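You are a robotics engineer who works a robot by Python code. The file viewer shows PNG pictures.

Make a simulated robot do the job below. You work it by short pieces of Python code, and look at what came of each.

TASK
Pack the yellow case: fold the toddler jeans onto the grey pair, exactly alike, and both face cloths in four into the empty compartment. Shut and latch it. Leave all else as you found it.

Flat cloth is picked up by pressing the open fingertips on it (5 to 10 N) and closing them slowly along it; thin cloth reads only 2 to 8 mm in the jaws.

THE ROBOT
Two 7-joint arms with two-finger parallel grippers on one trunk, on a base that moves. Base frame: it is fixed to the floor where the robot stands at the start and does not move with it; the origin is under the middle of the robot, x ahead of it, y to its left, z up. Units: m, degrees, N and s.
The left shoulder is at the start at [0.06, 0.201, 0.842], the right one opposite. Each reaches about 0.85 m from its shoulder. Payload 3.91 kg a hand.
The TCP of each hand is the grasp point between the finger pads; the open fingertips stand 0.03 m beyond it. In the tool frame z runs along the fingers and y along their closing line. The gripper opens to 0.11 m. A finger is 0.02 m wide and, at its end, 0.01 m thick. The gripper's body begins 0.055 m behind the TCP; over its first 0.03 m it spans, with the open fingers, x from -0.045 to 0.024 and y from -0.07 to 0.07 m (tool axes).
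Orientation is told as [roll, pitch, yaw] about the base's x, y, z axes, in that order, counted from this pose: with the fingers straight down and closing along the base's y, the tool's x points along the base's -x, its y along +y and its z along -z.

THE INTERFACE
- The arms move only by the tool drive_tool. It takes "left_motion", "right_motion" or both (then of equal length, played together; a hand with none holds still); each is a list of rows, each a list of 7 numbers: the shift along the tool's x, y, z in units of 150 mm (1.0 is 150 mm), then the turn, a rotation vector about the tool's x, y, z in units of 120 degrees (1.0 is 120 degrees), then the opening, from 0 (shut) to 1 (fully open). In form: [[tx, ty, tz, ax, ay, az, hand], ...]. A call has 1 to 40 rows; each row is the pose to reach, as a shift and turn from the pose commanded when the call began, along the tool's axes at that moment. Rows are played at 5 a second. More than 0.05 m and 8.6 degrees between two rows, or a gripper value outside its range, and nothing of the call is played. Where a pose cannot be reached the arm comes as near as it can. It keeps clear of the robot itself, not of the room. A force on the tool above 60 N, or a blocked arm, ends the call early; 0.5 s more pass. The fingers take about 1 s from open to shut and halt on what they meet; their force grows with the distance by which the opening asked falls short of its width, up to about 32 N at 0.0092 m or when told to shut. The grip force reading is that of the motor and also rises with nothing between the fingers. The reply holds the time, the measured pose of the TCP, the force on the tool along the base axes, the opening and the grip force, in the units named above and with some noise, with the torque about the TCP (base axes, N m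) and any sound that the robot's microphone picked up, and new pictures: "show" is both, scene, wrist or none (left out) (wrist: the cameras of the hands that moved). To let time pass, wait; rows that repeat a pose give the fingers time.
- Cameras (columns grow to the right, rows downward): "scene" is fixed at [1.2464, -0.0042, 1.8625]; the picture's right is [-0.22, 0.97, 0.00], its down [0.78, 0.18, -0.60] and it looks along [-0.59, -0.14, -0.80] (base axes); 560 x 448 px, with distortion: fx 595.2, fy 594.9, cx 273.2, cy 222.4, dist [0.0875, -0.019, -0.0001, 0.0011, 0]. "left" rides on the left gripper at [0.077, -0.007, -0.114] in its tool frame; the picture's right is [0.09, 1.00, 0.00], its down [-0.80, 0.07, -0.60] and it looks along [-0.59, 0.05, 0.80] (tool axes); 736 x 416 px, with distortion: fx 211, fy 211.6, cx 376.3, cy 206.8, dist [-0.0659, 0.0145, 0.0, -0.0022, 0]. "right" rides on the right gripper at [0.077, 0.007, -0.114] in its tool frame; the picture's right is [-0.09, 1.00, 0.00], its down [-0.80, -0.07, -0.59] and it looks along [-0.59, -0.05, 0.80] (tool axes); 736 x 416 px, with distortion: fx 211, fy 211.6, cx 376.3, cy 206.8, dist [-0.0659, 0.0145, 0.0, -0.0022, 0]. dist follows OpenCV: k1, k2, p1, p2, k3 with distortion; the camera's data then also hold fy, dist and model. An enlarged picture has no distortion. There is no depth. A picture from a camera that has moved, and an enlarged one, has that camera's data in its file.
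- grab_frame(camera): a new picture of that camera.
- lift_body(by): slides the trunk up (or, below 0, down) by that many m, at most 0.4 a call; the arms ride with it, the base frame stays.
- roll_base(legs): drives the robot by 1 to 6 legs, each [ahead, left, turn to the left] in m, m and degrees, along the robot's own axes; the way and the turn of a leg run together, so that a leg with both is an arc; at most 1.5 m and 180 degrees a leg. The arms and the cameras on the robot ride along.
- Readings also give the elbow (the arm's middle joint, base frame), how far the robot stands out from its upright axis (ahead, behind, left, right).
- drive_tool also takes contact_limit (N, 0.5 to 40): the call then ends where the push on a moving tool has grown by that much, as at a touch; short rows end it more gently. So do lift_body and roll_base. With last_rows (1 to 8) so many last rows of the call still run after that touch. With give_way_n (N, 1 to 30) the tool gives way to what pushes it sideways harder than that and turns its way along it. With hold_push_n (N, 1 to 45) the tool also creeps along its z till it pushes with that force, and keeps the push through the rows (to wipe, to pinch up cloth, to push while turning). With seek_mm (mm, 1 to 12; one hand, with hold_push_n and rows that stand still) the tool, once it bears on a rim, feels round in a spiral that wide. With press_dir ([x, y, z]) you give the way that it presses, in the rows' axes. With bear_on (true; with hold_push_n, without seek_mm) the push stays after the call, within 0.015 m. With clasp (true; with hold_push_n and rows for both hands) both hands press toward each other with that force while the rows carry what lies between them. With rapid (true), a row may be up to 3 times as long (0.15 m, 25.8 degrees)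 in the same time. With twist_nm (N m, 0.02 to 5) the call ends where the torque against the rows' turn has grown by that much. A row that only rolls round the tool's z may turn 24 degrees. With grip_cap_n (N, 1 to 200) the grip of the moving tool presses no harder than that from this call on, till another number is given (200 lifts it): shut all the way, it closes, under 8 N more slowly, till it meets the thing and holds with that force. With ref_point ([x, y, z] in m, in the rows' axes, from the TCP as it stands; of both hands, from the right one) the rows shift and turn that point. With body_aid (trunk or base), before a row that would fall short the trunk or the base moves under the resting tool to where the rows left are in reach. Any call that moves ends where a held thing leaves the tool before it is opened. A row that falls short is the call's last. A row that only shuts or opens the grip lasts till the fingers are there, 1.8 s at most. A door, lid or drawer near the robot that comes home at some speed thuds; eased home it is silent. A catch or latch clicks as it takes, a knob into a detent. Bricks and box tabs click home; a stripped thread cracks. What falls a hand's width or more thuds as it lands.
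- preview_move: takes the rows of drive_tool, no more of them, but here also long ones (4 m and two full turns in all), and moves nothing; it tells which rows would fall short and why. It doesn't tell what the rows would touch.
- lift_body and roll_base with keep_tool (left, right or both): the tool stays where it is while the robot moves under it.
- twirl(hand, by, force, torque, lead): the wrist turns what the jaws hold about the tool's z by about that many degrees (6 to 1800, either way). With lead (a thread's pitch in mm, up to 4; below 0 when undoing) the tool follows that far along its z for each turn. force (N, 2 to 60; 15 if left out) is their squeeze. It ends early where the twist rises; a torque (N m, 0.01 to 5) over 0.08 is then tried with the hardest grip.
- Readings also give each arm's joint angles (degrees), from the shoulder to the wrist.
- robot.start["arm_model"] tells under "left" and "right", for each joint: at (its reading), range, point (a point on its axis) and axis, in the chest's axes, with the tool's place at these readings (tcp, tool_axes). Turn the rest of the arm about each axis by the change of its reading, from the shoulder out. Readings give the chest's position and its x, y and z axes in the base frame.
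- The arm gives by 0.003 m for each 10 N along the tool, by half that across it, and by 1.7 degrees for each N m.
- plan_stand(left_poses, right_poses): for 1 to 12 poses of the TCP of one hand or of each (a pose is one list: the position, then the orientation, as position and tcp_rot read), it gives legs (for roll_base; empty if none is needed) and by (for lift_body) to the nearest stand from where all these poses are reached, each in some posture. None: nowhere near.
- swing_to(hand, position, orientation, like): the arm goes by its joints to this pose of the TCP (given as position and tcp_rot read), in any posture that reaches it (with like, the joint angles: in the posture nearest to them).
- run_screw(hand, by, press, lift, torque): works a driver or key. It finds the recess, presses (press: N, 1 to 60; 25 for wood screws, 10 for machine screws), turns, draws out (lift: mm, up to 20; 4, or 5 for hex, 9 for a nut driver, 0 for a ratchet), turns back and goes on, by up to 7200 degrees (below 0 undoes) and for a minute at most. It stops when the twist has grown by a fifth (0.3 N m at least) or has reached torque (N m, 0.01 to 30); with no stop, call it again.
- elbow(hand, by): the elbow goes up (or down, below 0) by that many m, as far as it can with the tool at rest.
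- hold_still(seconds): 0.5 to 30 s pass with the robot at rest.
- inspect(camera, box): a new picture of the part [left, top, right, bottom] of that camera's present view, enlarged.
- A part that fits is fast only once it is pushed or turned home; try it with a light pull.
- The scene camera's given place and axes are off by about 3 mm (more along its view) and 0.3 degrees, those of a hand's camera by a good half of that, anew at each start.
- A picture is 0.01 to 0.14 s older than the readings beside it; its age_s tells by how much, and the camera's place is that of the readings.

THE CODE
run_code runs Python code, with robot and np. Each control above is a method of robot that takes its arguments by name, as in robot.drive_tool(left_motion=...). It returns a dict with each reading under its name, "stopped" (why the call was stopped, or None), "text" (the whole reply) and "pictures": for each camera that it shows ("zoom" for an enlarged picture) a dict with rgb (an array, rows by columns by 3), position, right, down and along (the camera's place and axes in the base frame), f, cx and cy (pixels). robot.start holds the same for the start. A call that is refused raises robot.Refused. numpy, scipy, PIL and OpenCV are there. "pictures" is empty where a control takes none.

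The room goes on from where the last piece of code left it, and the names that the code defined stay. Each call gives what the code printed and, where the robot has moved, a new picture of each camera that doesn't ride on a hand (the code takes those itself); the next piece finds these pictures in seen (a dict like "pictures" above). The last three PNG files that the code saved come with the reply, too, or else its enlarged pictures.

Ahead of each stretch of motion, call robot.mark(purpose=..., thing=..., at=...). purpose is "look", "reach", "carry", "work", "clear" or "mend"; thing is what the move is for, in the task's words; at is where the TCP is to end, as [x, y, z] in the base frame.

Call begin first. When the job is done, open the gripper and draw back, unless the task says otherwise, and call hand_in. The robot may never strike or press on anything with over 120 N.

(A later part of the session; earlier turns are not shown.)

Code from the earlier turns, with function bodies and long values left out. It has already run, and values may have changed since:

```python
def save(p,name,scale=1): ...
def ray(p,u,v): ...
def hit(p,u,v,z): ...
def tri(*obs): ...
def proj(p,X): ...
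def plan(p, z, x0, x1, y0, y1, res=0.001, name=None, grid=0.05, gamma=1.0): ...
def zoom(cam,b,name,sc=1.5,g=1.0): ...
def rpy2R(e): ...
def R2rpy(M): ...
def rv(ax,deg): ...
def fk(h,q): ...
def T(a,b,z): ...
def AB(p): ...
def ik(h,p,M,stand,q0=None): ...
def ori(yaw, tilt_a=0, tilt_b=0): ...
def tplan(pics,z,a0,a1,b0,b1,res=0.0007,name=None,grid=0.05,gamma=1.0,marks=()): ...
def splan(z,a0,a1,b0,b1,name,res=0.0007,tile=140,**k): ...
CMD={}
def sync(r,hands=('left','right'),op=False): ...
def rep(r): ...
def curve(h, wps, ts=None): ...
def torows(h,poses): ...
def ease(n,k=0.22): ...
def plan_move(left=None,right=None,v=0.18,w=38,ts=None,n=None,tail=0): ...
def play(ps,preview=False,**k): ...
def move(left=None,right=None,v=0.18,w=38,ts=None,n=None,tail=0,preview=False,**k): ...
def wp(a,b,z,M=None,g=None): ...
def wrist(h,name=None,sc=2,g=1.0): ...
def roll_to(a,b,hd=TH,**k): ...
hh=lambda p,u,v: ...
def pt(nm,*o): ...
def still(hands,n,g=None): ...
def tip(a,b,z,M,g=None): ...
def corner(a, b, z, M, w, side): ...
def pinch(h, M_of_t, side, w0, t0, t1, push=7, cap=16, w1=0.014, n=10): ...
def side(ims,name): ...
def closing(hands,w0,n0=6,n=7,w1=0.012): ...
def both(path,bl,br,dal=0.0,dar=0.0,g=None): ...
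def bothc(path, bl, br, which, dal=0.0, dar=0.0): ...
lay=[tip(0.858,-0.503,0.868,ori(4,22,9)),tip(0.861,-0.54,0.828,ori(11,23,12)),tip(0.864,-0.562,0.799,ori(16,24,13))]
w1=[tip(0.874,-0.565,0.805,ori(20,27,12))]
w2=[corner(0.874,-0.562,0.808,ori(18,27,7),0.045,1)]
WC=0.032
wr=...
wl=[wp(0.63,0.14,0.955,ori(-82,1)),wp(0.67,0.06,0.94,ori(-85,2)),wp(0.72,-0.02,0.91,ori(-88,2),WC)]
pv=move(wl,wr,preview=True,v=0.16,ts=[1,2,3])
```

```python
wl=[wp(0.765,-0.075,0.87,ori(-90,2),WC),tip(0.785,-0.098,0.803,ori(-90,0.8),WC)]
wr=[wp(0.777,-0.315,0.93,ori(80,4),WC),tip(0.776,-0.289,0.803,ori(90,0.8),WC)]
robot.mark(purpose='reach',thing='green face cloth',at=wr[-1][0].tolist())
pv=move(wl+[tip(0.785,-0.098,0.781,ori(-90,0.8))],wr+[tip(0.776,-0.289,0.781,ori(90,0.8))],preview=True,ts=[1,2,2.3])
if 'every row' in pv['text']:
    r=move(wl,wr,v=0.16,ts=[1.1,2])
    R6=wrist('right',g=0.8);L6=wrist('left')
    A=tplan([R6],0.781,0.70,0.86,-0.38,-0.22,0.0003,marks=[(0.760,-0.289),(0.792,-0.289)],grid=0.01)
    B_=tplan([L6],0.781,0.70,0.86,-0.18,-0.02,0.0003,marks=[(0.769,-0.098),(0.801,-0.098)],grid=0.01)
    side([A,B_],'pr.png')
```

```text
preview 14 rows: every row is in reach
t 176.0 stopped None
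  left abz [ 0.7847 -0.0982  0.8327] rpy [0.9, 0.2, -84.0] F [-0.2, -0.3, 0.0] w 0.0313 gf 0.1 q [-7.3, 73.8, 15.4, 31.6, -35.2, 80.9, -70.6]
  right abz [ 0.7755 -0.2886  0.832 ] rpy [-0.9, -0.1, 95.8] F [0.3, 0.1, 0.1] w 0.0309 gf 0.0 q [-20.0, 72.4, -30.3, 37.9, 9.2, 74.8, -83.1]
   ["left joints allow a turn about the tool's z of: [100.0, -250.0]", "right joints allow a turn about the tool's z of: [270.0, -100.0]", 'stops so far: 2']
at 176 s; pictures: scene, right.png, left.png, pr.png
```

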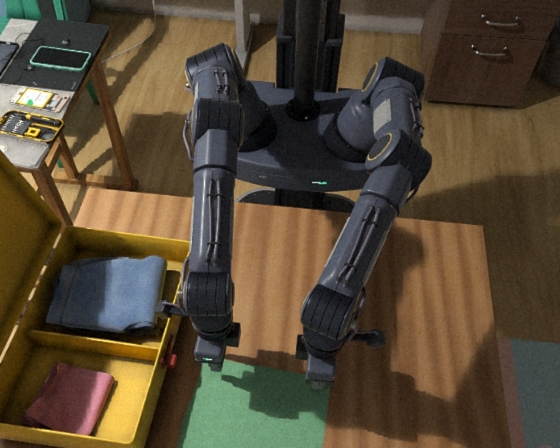

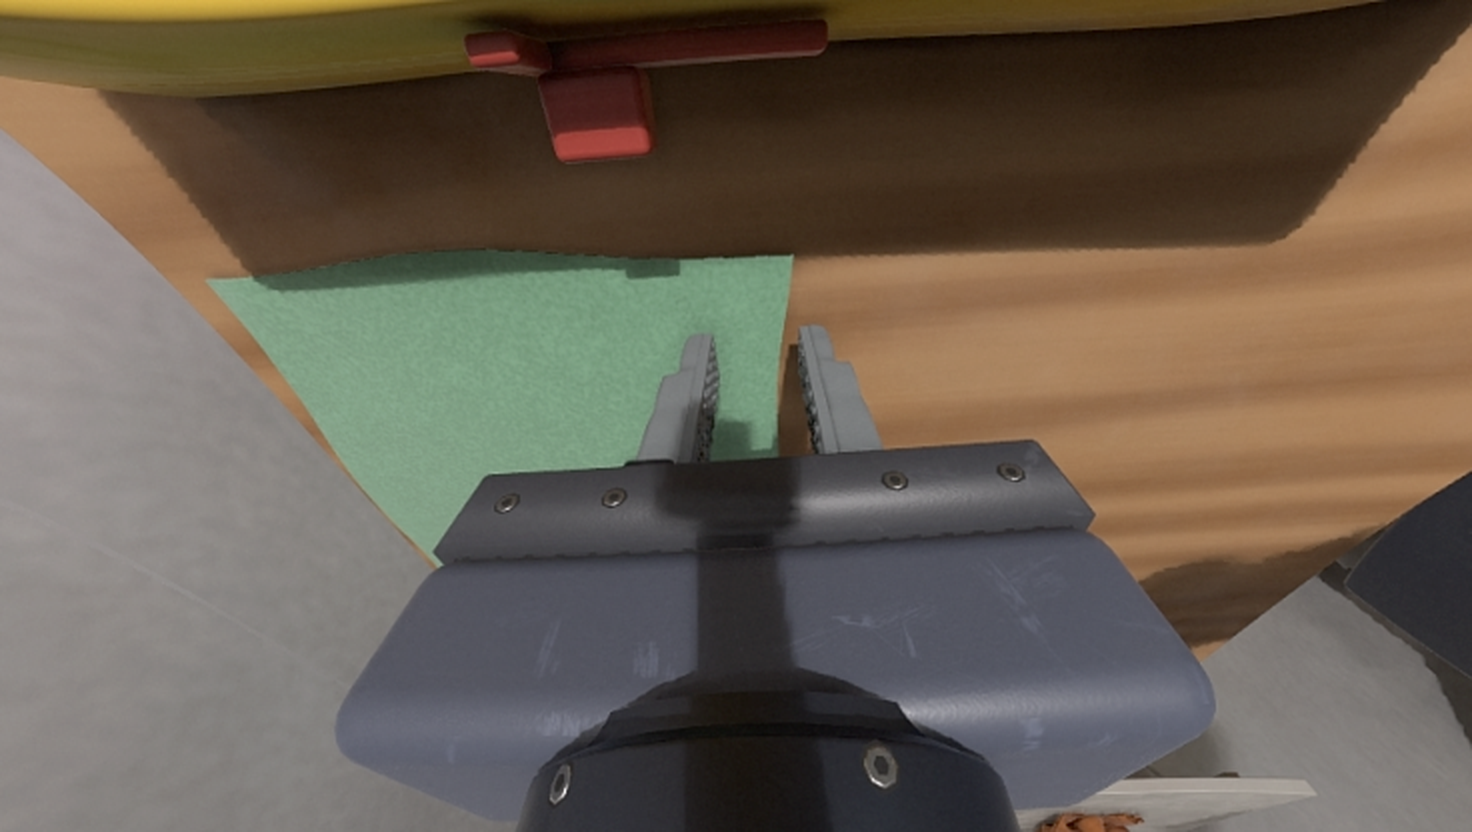

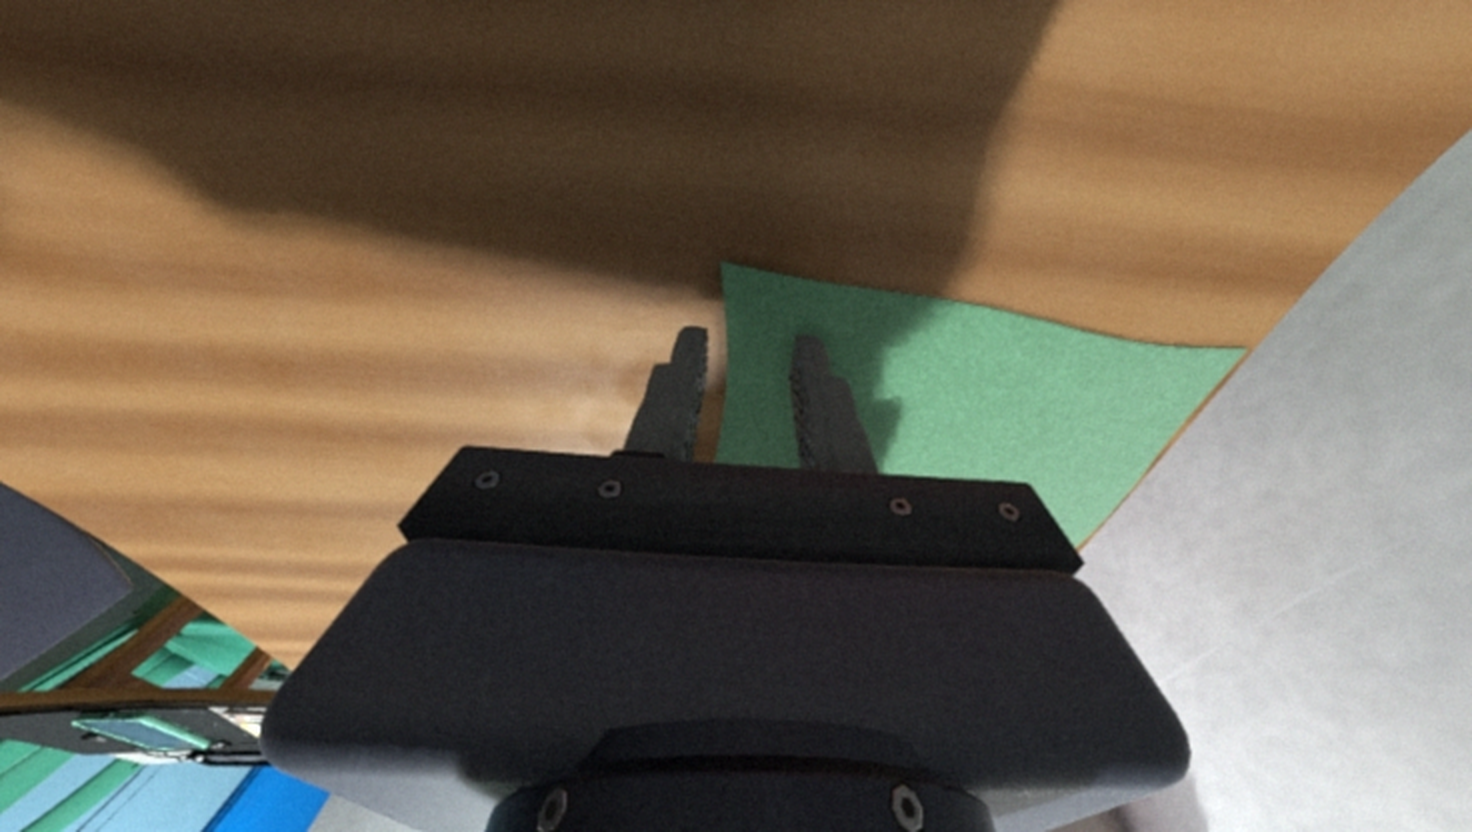

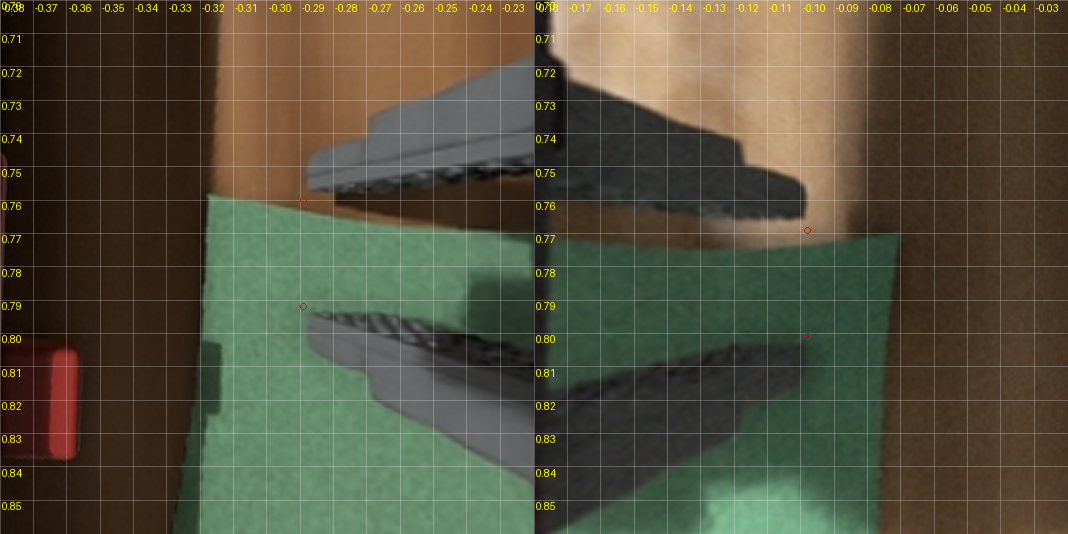

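```python
RL1=R6;LZ2=zoom('right',[215,0,435,110],'latch3',2,0.6)
r=move([tip(0.785,-0.099,0.787,ori(-90,0.8),WC)],[tip(0.775,-0.290,0.787,ori(90,0.8),WC)],v=0.06)
r=play(still(['left','right'],7),hold_push_n=6)
if min(r['left_ft_force'][2],r['right_ft_force'][2])>3.5:
    r=play(closing(['left','right'],WC,n0=0,n=6),hold_push_n=6,grip_cap_n=12)
R6=wrist('right',g=0.8);L6=wrist('left')
```

```text
t 176.8 stopped None
  left abz [ 0.785  -0.0985  0.8169] rpy [0.9, 0.2, -84.0] F [-0.2, -0.4, 0.3] w 0.0313 gf 0.1 q [-6.9, 74.8, 15.1, 32.1, -35.3, 79.2, -70.4]
  right abz [ 0.7748 -0.2896  0.8161] rpy [-0.8, -0.1, 95.8] F [0.4, 0.3, -0.2] w 0.0309 gf 0.0 q [-19.6, 73.3, -30.0, 39.0, 9.2, 72.8, -83.2]
   ["left joints allow a turn about the tool's z of: [100.0, -250.0]", "right joints allow a turn about the tool's z of: [270.0, -100.0]", 'stops so far: 2']
t 178.7 stopped None
  left abz [ 0.7852 -0.0991  0.8112] rpy [1.1, 0.2, -84.0] F [-2.0, -0.2, 6.6] w 0.0313 gf 0.1 q [-6.8, 75.5, 15.0, 31.9, -35.4, 78.5, -70.4]
  right abz [ 0.7748 -0.2894  0.8109] rpy [-1.2, -0.1, 95.8] F [0.2, 0.2, 5.7] w 0.0309 gf 0.1 q [-19.5, 73.7, -29.9, 39.3, 9.1, 71.8, -83.1]
   ["left joints allow a turn about the tool's z of: [100.0, -250.0]", "right joints allow a turn about the tool's z of: [270.0, -100.0]", 'stops so far: 2']
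t 186.9 stopped None
  left abz [ 0.7852 -0.0992  0.8115] rpy [1.3, -0.1, -84.1] F [1.0, -1.3, 5.8] w 0.0027 gf 13.3 q [-6.7, 75.1, 14.9, 32.8, -35.2, 77.9, -70.4]
  right abz [ 0.7753 -0.2887  0.8113] rpy [-1.1, -0.1, 95.9] F [0.7, 1.5, 4.9] w 0.0031 gf 12.1 q [-19.4, 73.7, -29.6, 38.9, 8.9, 72.2, -83.1]
   ["left joints allow a turn about the tool's z of: [100.0, -250.0]", "right joints allow a turn about the tool's z of: [270.0, -100.0]", 'stops so far: 2']
at 187 s; pictures: scene, latch3.png, right.png, left.png
```

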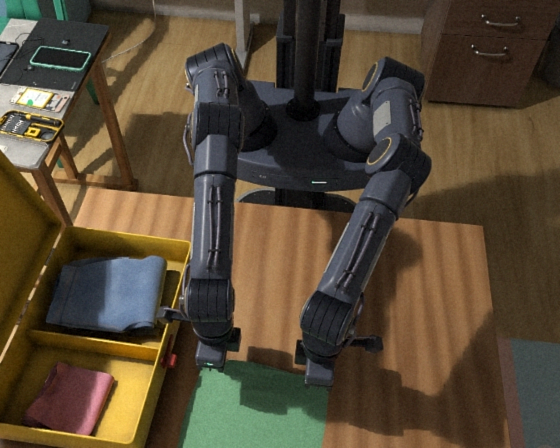

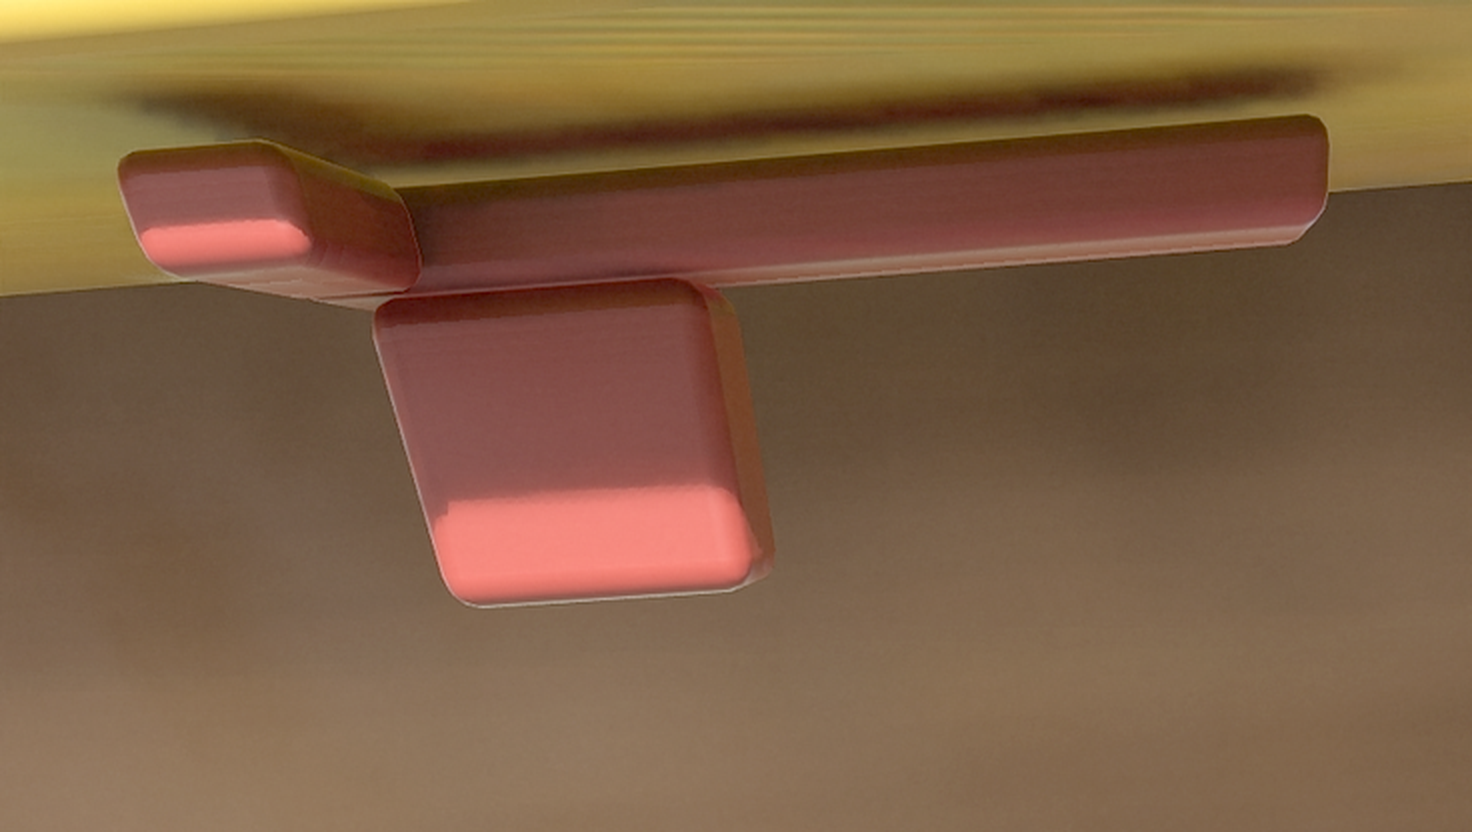

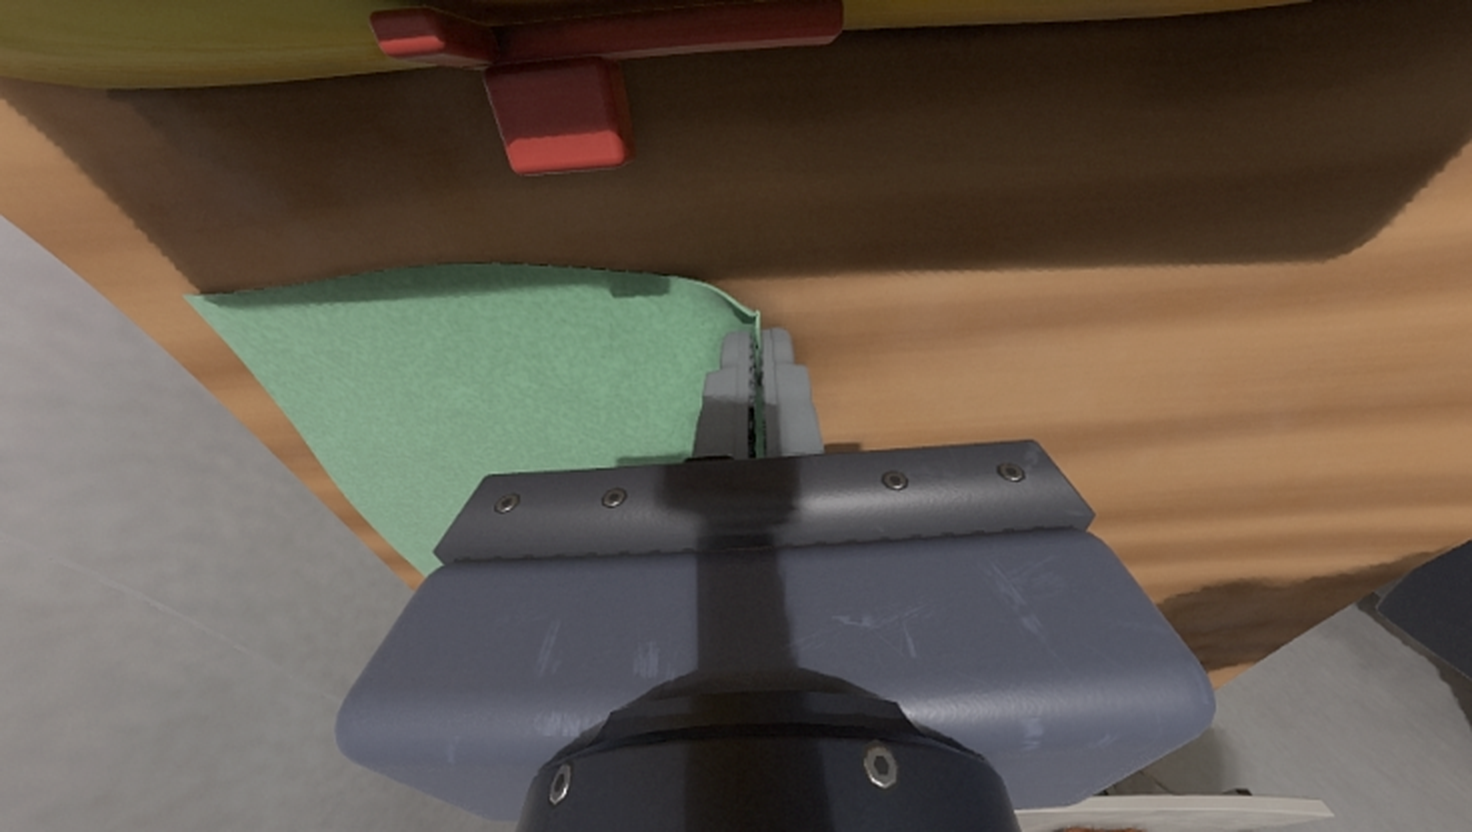

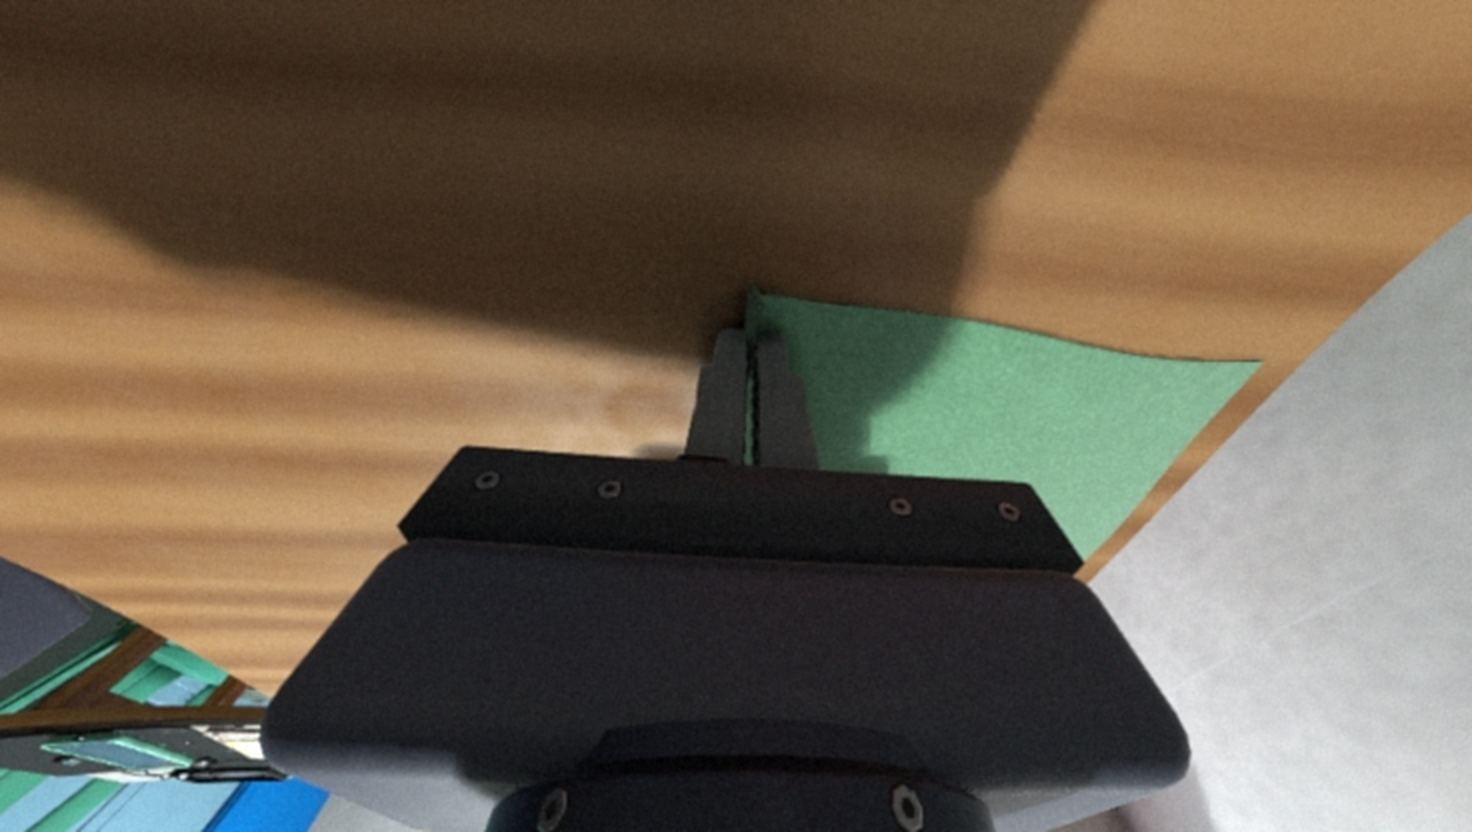

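```python
for h in CMD: CMD[h]=(CMD[h][0]-np.array([0,0,0.0015]),CMD[h][1],0.0)
pathG=[(0.75,0.80,3,0.008,0.005),(0.60,0.815,6,0.075,0.002),(0.455,0.835,4,0.10,0.0)]
wl=[tip(a+d,-0.0995+s,z,ori(-90,t)) for a,z,t,s,d in pathG];wr=[tip(a-d,-0.289+s,z,ori(90,t)) for a,z,t,s,d in pathG]
robot.mark(purpose='work',thing='green face cloth',at=wr[-1][0].tolist())
pv=move(wl,wr,v=0.15,ts=[0.3,1.3,2.3],preview=True)
if 'every row' in pv['text']:
    r=move(wl,wr,v=0.15,ts=[0.3,1.3,2.3])
    R6=wrist('right',g=0.8);L6=wrist('left')
    pics=splan(0.782,0.38,0.78,-0.32,0.12,'plan.png',res=0.0005)
    A=tplan([R6],0.781,0.56,0.72,-0.28,-0.12,0.0003,grid=0.01)
    B_=tplan([L6],0.781,0.56,0.72,-0.08,0.08,0.0003,grid=0.01)
    side([A,B_],'pr.png')
```

```text
preview 18 rows: every row is in reach
t 191.6 stopped None
  left abz [0.4525 0.0004 0.8664] rpy [3.8, -0.1, -84.0] F [-0.6, -1.7, -0.1] w 0.0027 gf 12.7 q [3.8, 14.6, 13.5, 127.6, -35.8, 43.3, -54.1]
  right abz [ 0.4524 -0.1909  0.8646] rpy [-3.6, 0.0, 95.9] F [0.4, 1.4, 0.1] w 0.0031 gf 11.9 q [-67.3, 39.5, -35.9, 114.8, 5.6, 40.8, -58.6]
   ["left joints allow a turn about the tool's z of: [150.0, -300.0]", "right joints allow a turn about the tool's z of: [280.0, -170.0]", 'stops so far: 2']
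at 192 s; pictures: scene, left.png, plan.png, pr.png
```

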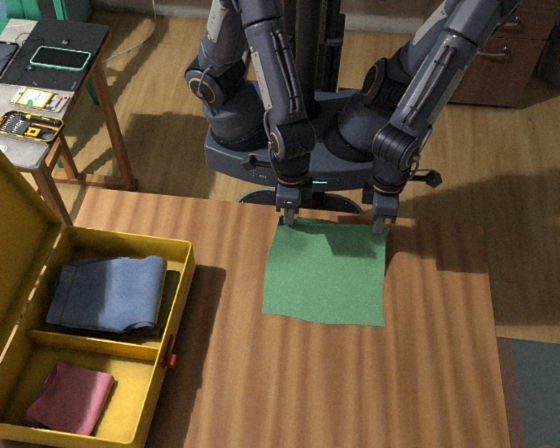

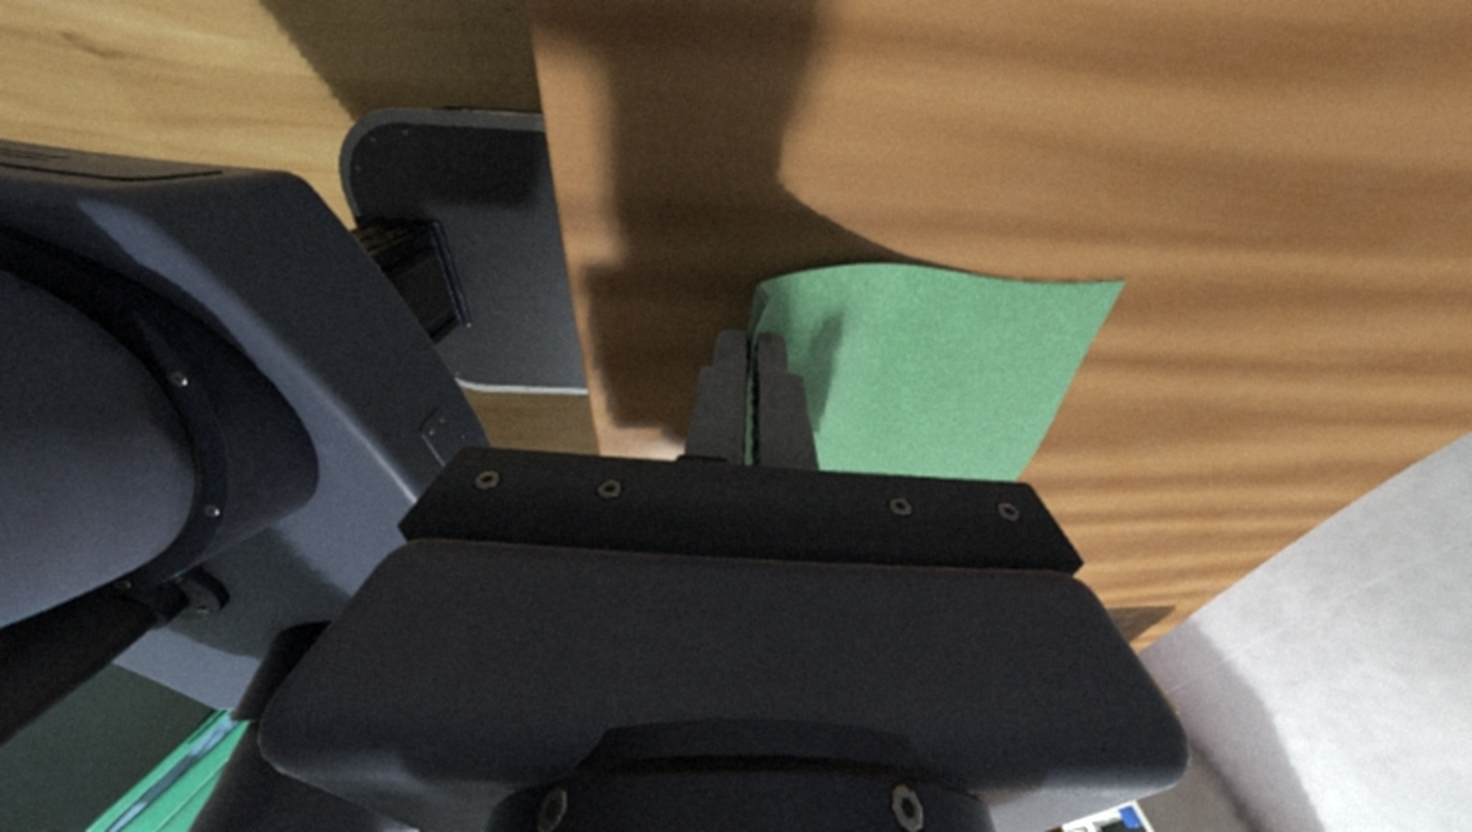

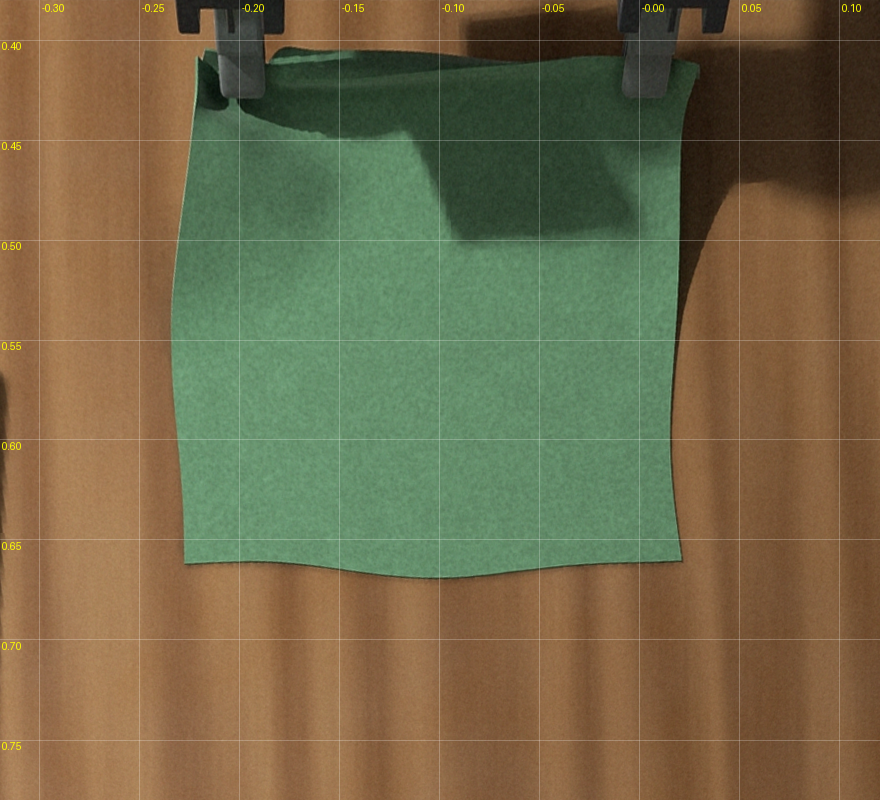

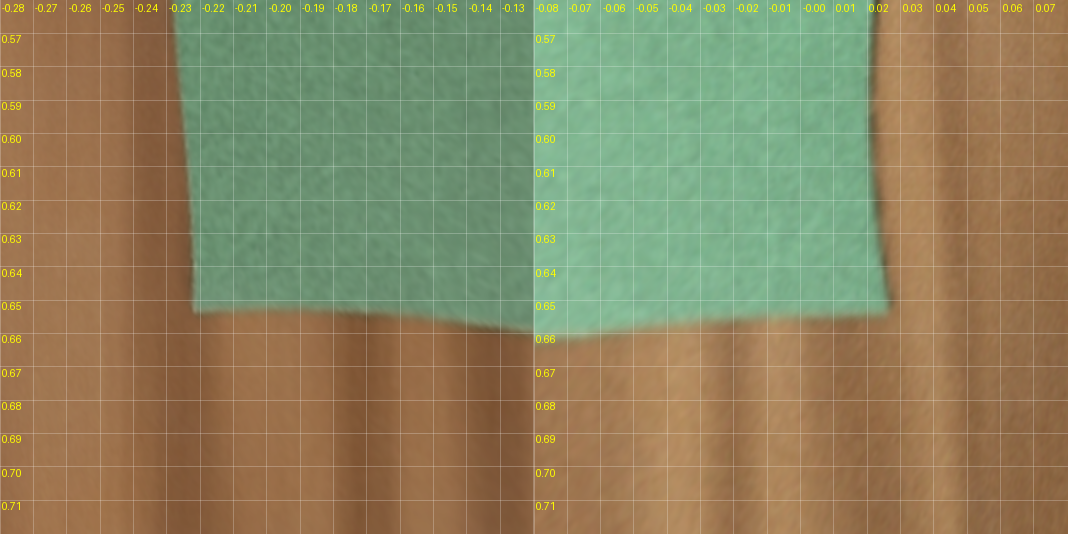

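```python
wl,wr=both([(0.485,0.862,-4),(0.535,0.872,-14),(0.585,0.853,-26),(0.618,0.818,-35),(0.628,0.796,-38)],-0.001,-0.191,0.0,0.0)
wl2,wr2=bothc([(0.632,0.796,-36,0.026),(0.666,0.795,-20,0.04)],-0.001,-0.191,+1)
pv=move(wl+wl2,wr+wr2,preview=True,n=24)
if 'every row' in pv['text']:
    r=move(wl,wr,v=0.12,w=25)
    R6=wrist('right','r_a.png',g=0.8)
    if r['stopped'] is None and min(r['left_gripper_width'],r['right_gripper_width'])>0.0015:
        robot.mark(purpose='clear',thing='green face cloth',at=wr2[-1][0].tolist())
        r=move(wl2,wr2,n=10,ts=[1,2])
    R6=wrist('right',g=0.8);L6=wrist('left')
```

```text
preview 24 rows: every row is in reach
t 194.6 stopped None
  left abz [ 0.6464 -0.0019  0.8193] rpy [-38.7, -0.1, -84.3] F [0.2, -1.6, 0.6] w 0.0027 gf 13.6 q [2.5, 70.6, 10.6, 42.0, -24.0, 108.8, -77.9]
  right abz [ 0.6466 -0.1925  0.8184] rpy [38.2, 0.1, 96.0] F [-0.1, -0.1, 2.3] w 0.0031 gf 12.0 q [-21.7, 86.1, -23.5, 23.0, 16.2, 114.3, -71.2]
   ["left joints allow a turn about the tool's z of: [100.0, -270.0]", "right joints allow a turn about the tool's z of: [240.0, -100.0]", 'stops so far: 2']
t 197.1 stopped None
  left abz [ 0.6572 -0.0008  0.83  ] rpy [-20.5, 0.1, -84.3] F [-0.4, 0.0, 0.0] w 0.0405 gf 0.0 q [2.8, 58.2, 11.5, 59.9, -26.8, 87.0, -74.2]
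  right abz [ 0.6572 -0.1926  0.8285] rpy [20.4, -0.2, 95.8] F [0.1, -0.4, 0.9] w 0.0388 gf 0.1 q [-30.2, 72.8, -28.3, 47.1, 14.4, 89.1, -74.9]
   ["left joints allow a turn about the tool's z of: [110.0, -280.0]", "right joints allow a turn about the tool's z of: [260.0, -110.0]", 'stops so far: 2']
at 197 s; pictures: scene, r_a.png, right.png, left.png
```

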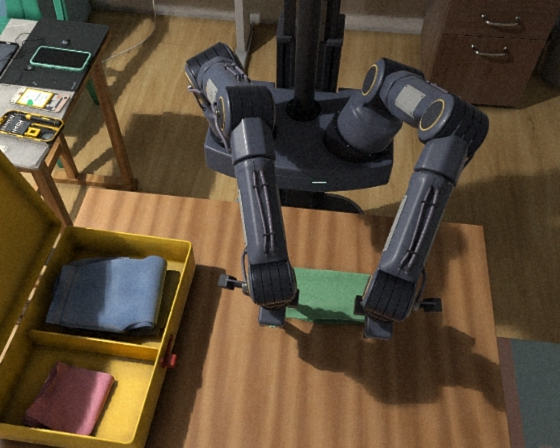

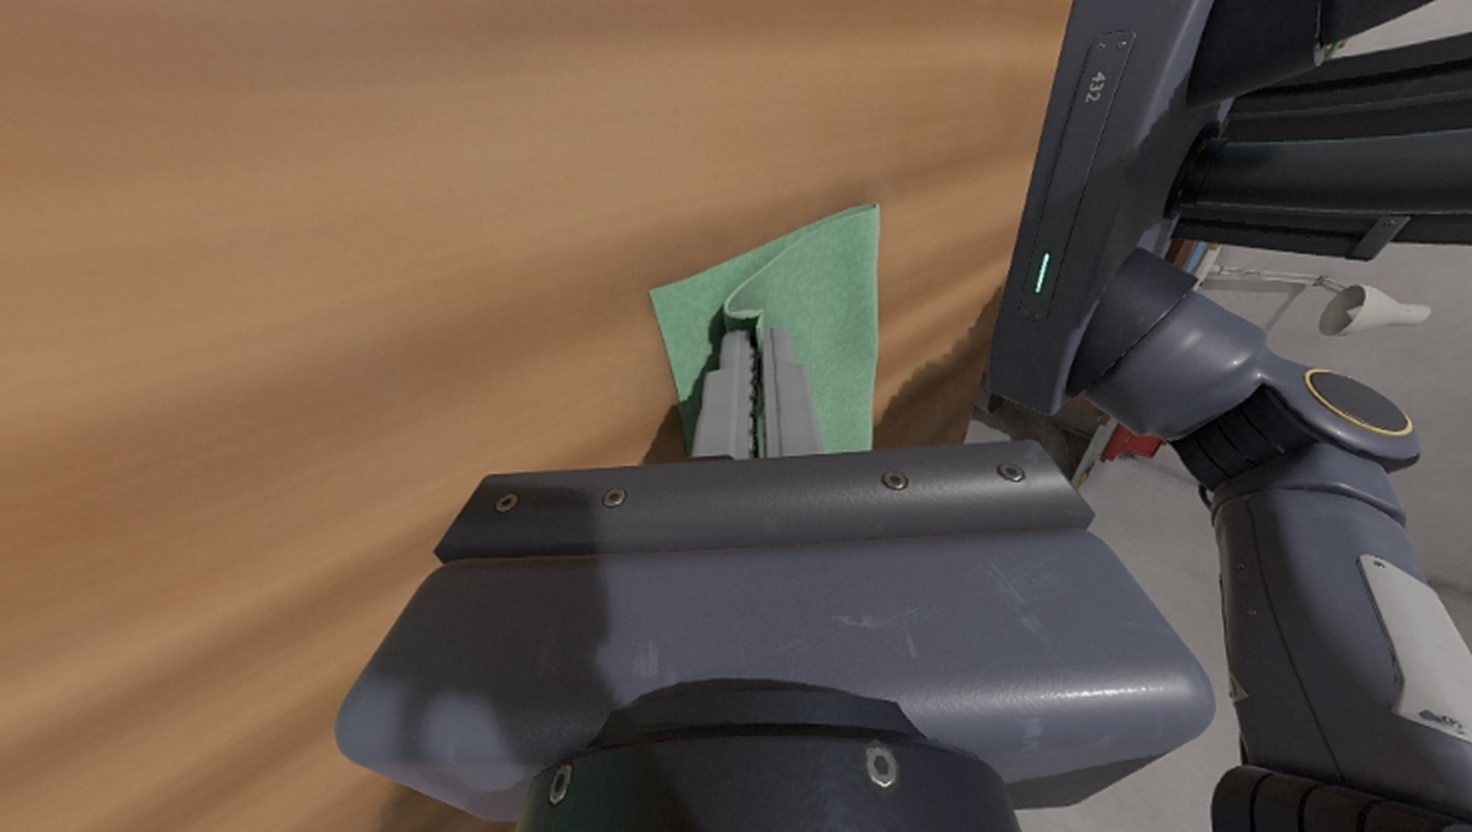

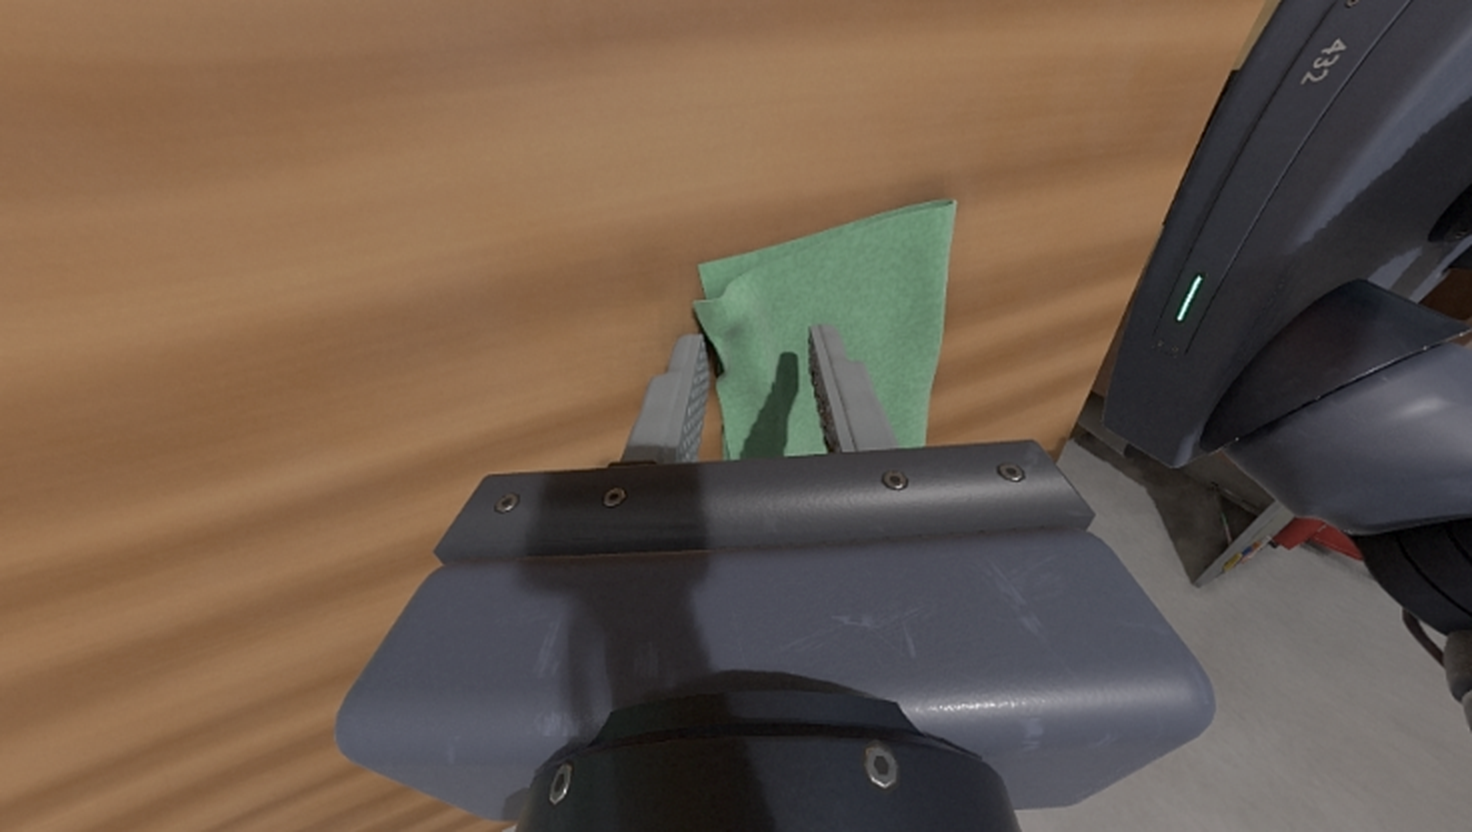

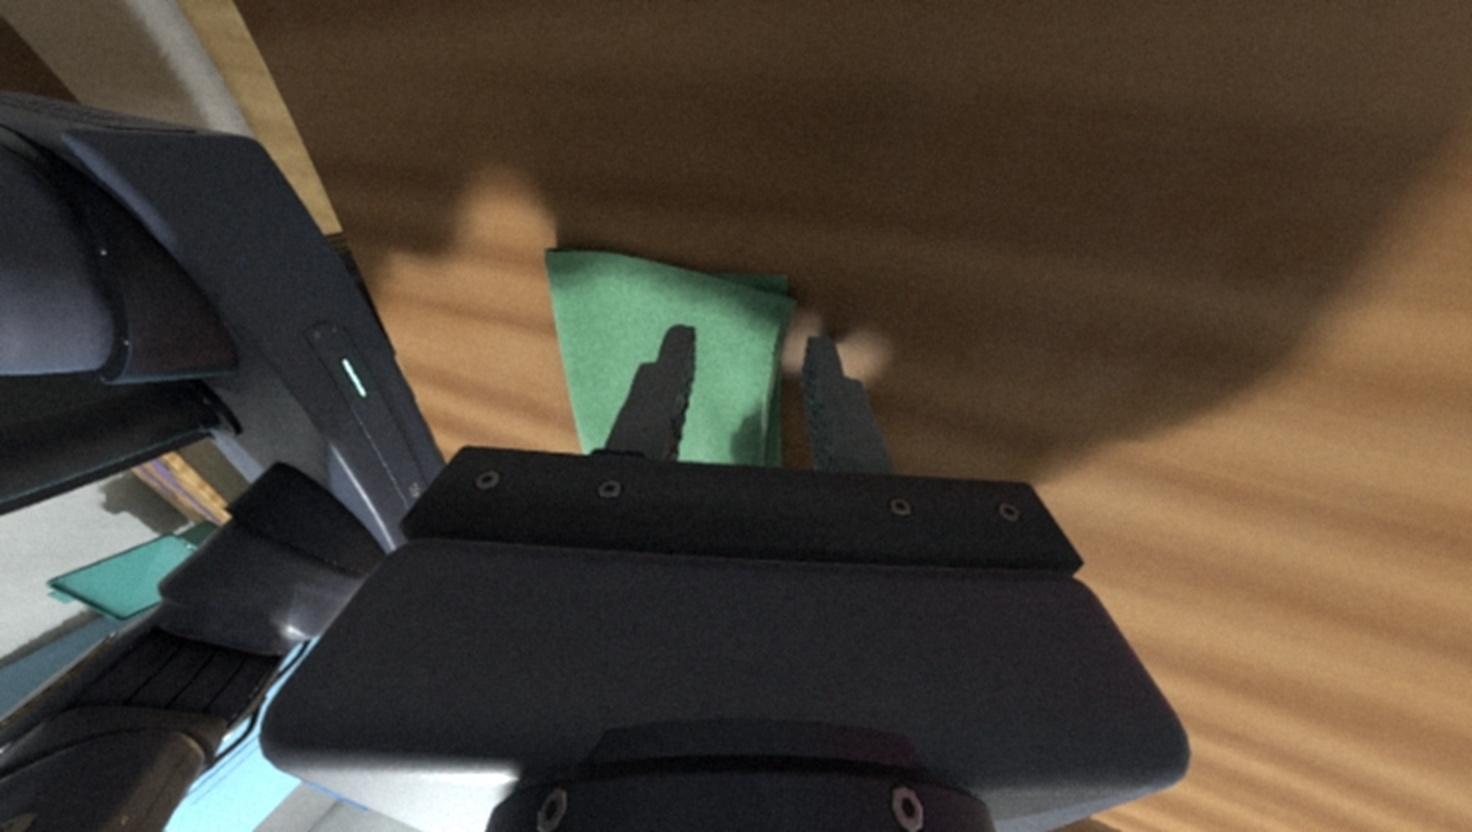

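```python
WC=0.035
pre=corner(0.60,-0.005,0.803,ori(0,0,-3),WC,-1)
robot.mark(purpose='reach',thing='green face cloth',at=pre[0].tolist())
wl=[tip(0.655,0.01,0.84,ori(-90,-12),0.04),wp(0.63,0.14,0.94,ori(-85,0),0.04),wp(0.59,0.23,0.96,ori(-80,0),0.04)]
wr=[tip(0.655,-0.187,0.84,ori(85,-12),0.04),wp(0.625,-0.09,0.89,ori(35,-2),WC),pre]
arc=[tip(0.60,-0.02,0.83,ori(0,0,-4)),tip(0.60,-0.1,0.872,ori(0,0,15)),tip(0.60,-0.19,0.797,ori(0,0,46))]
pv=move(wl+[wl[-1]]*3,wr+arc,preview=True,n=40,ts=[1,3,5,5.5,6.5,8])
if 'every row' in pv['text']:
    r=move(wl,wr,v=0.22,w=42,ts=[1,3,5])
    R6=wrist('right',g=0.8)
    tplan([R6],0.784,0.50,0.70,-0.26,0.08,0.0004,'pr.png',marks=[(0.6,-0.005),(0.6,0.03)],grid=0.02)
    pics=splan(0.784,0.45,0.78,-0.32,0.12,'plan.png',res=0.0005)
```

```text
preview 40 rows: every row is in reach
t 201.3 stopped None
  left abz [0.5914 0.2299 0.9602] rpy [-0.6, 0.0, -74.4] F [0.0, -0.2, 0.2] w 0.0405 gf 0.1 q [24.5, 25.3, 9.1, 75.3, -24.0, 75.5, -91.6]
  right abz [0.5998 0.0125 0.8306] rpy [-3.1, 0.3, 5.7] F [0.1, 0.5, -0.1] w 0.036 gf 0.2 q [-58.1, 83.7, -45.0, 43.8, 29.2, 77.5, 32.9]
   ["left joints allow a turn about the tool's z of: [90.0, -310.0]", "right joints allow a turn about the tool's z of: [150.0, -220.0]", 'stops so far: 2']
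at 201 s; pictures: scene, right.png, pr.png, plan.png
```

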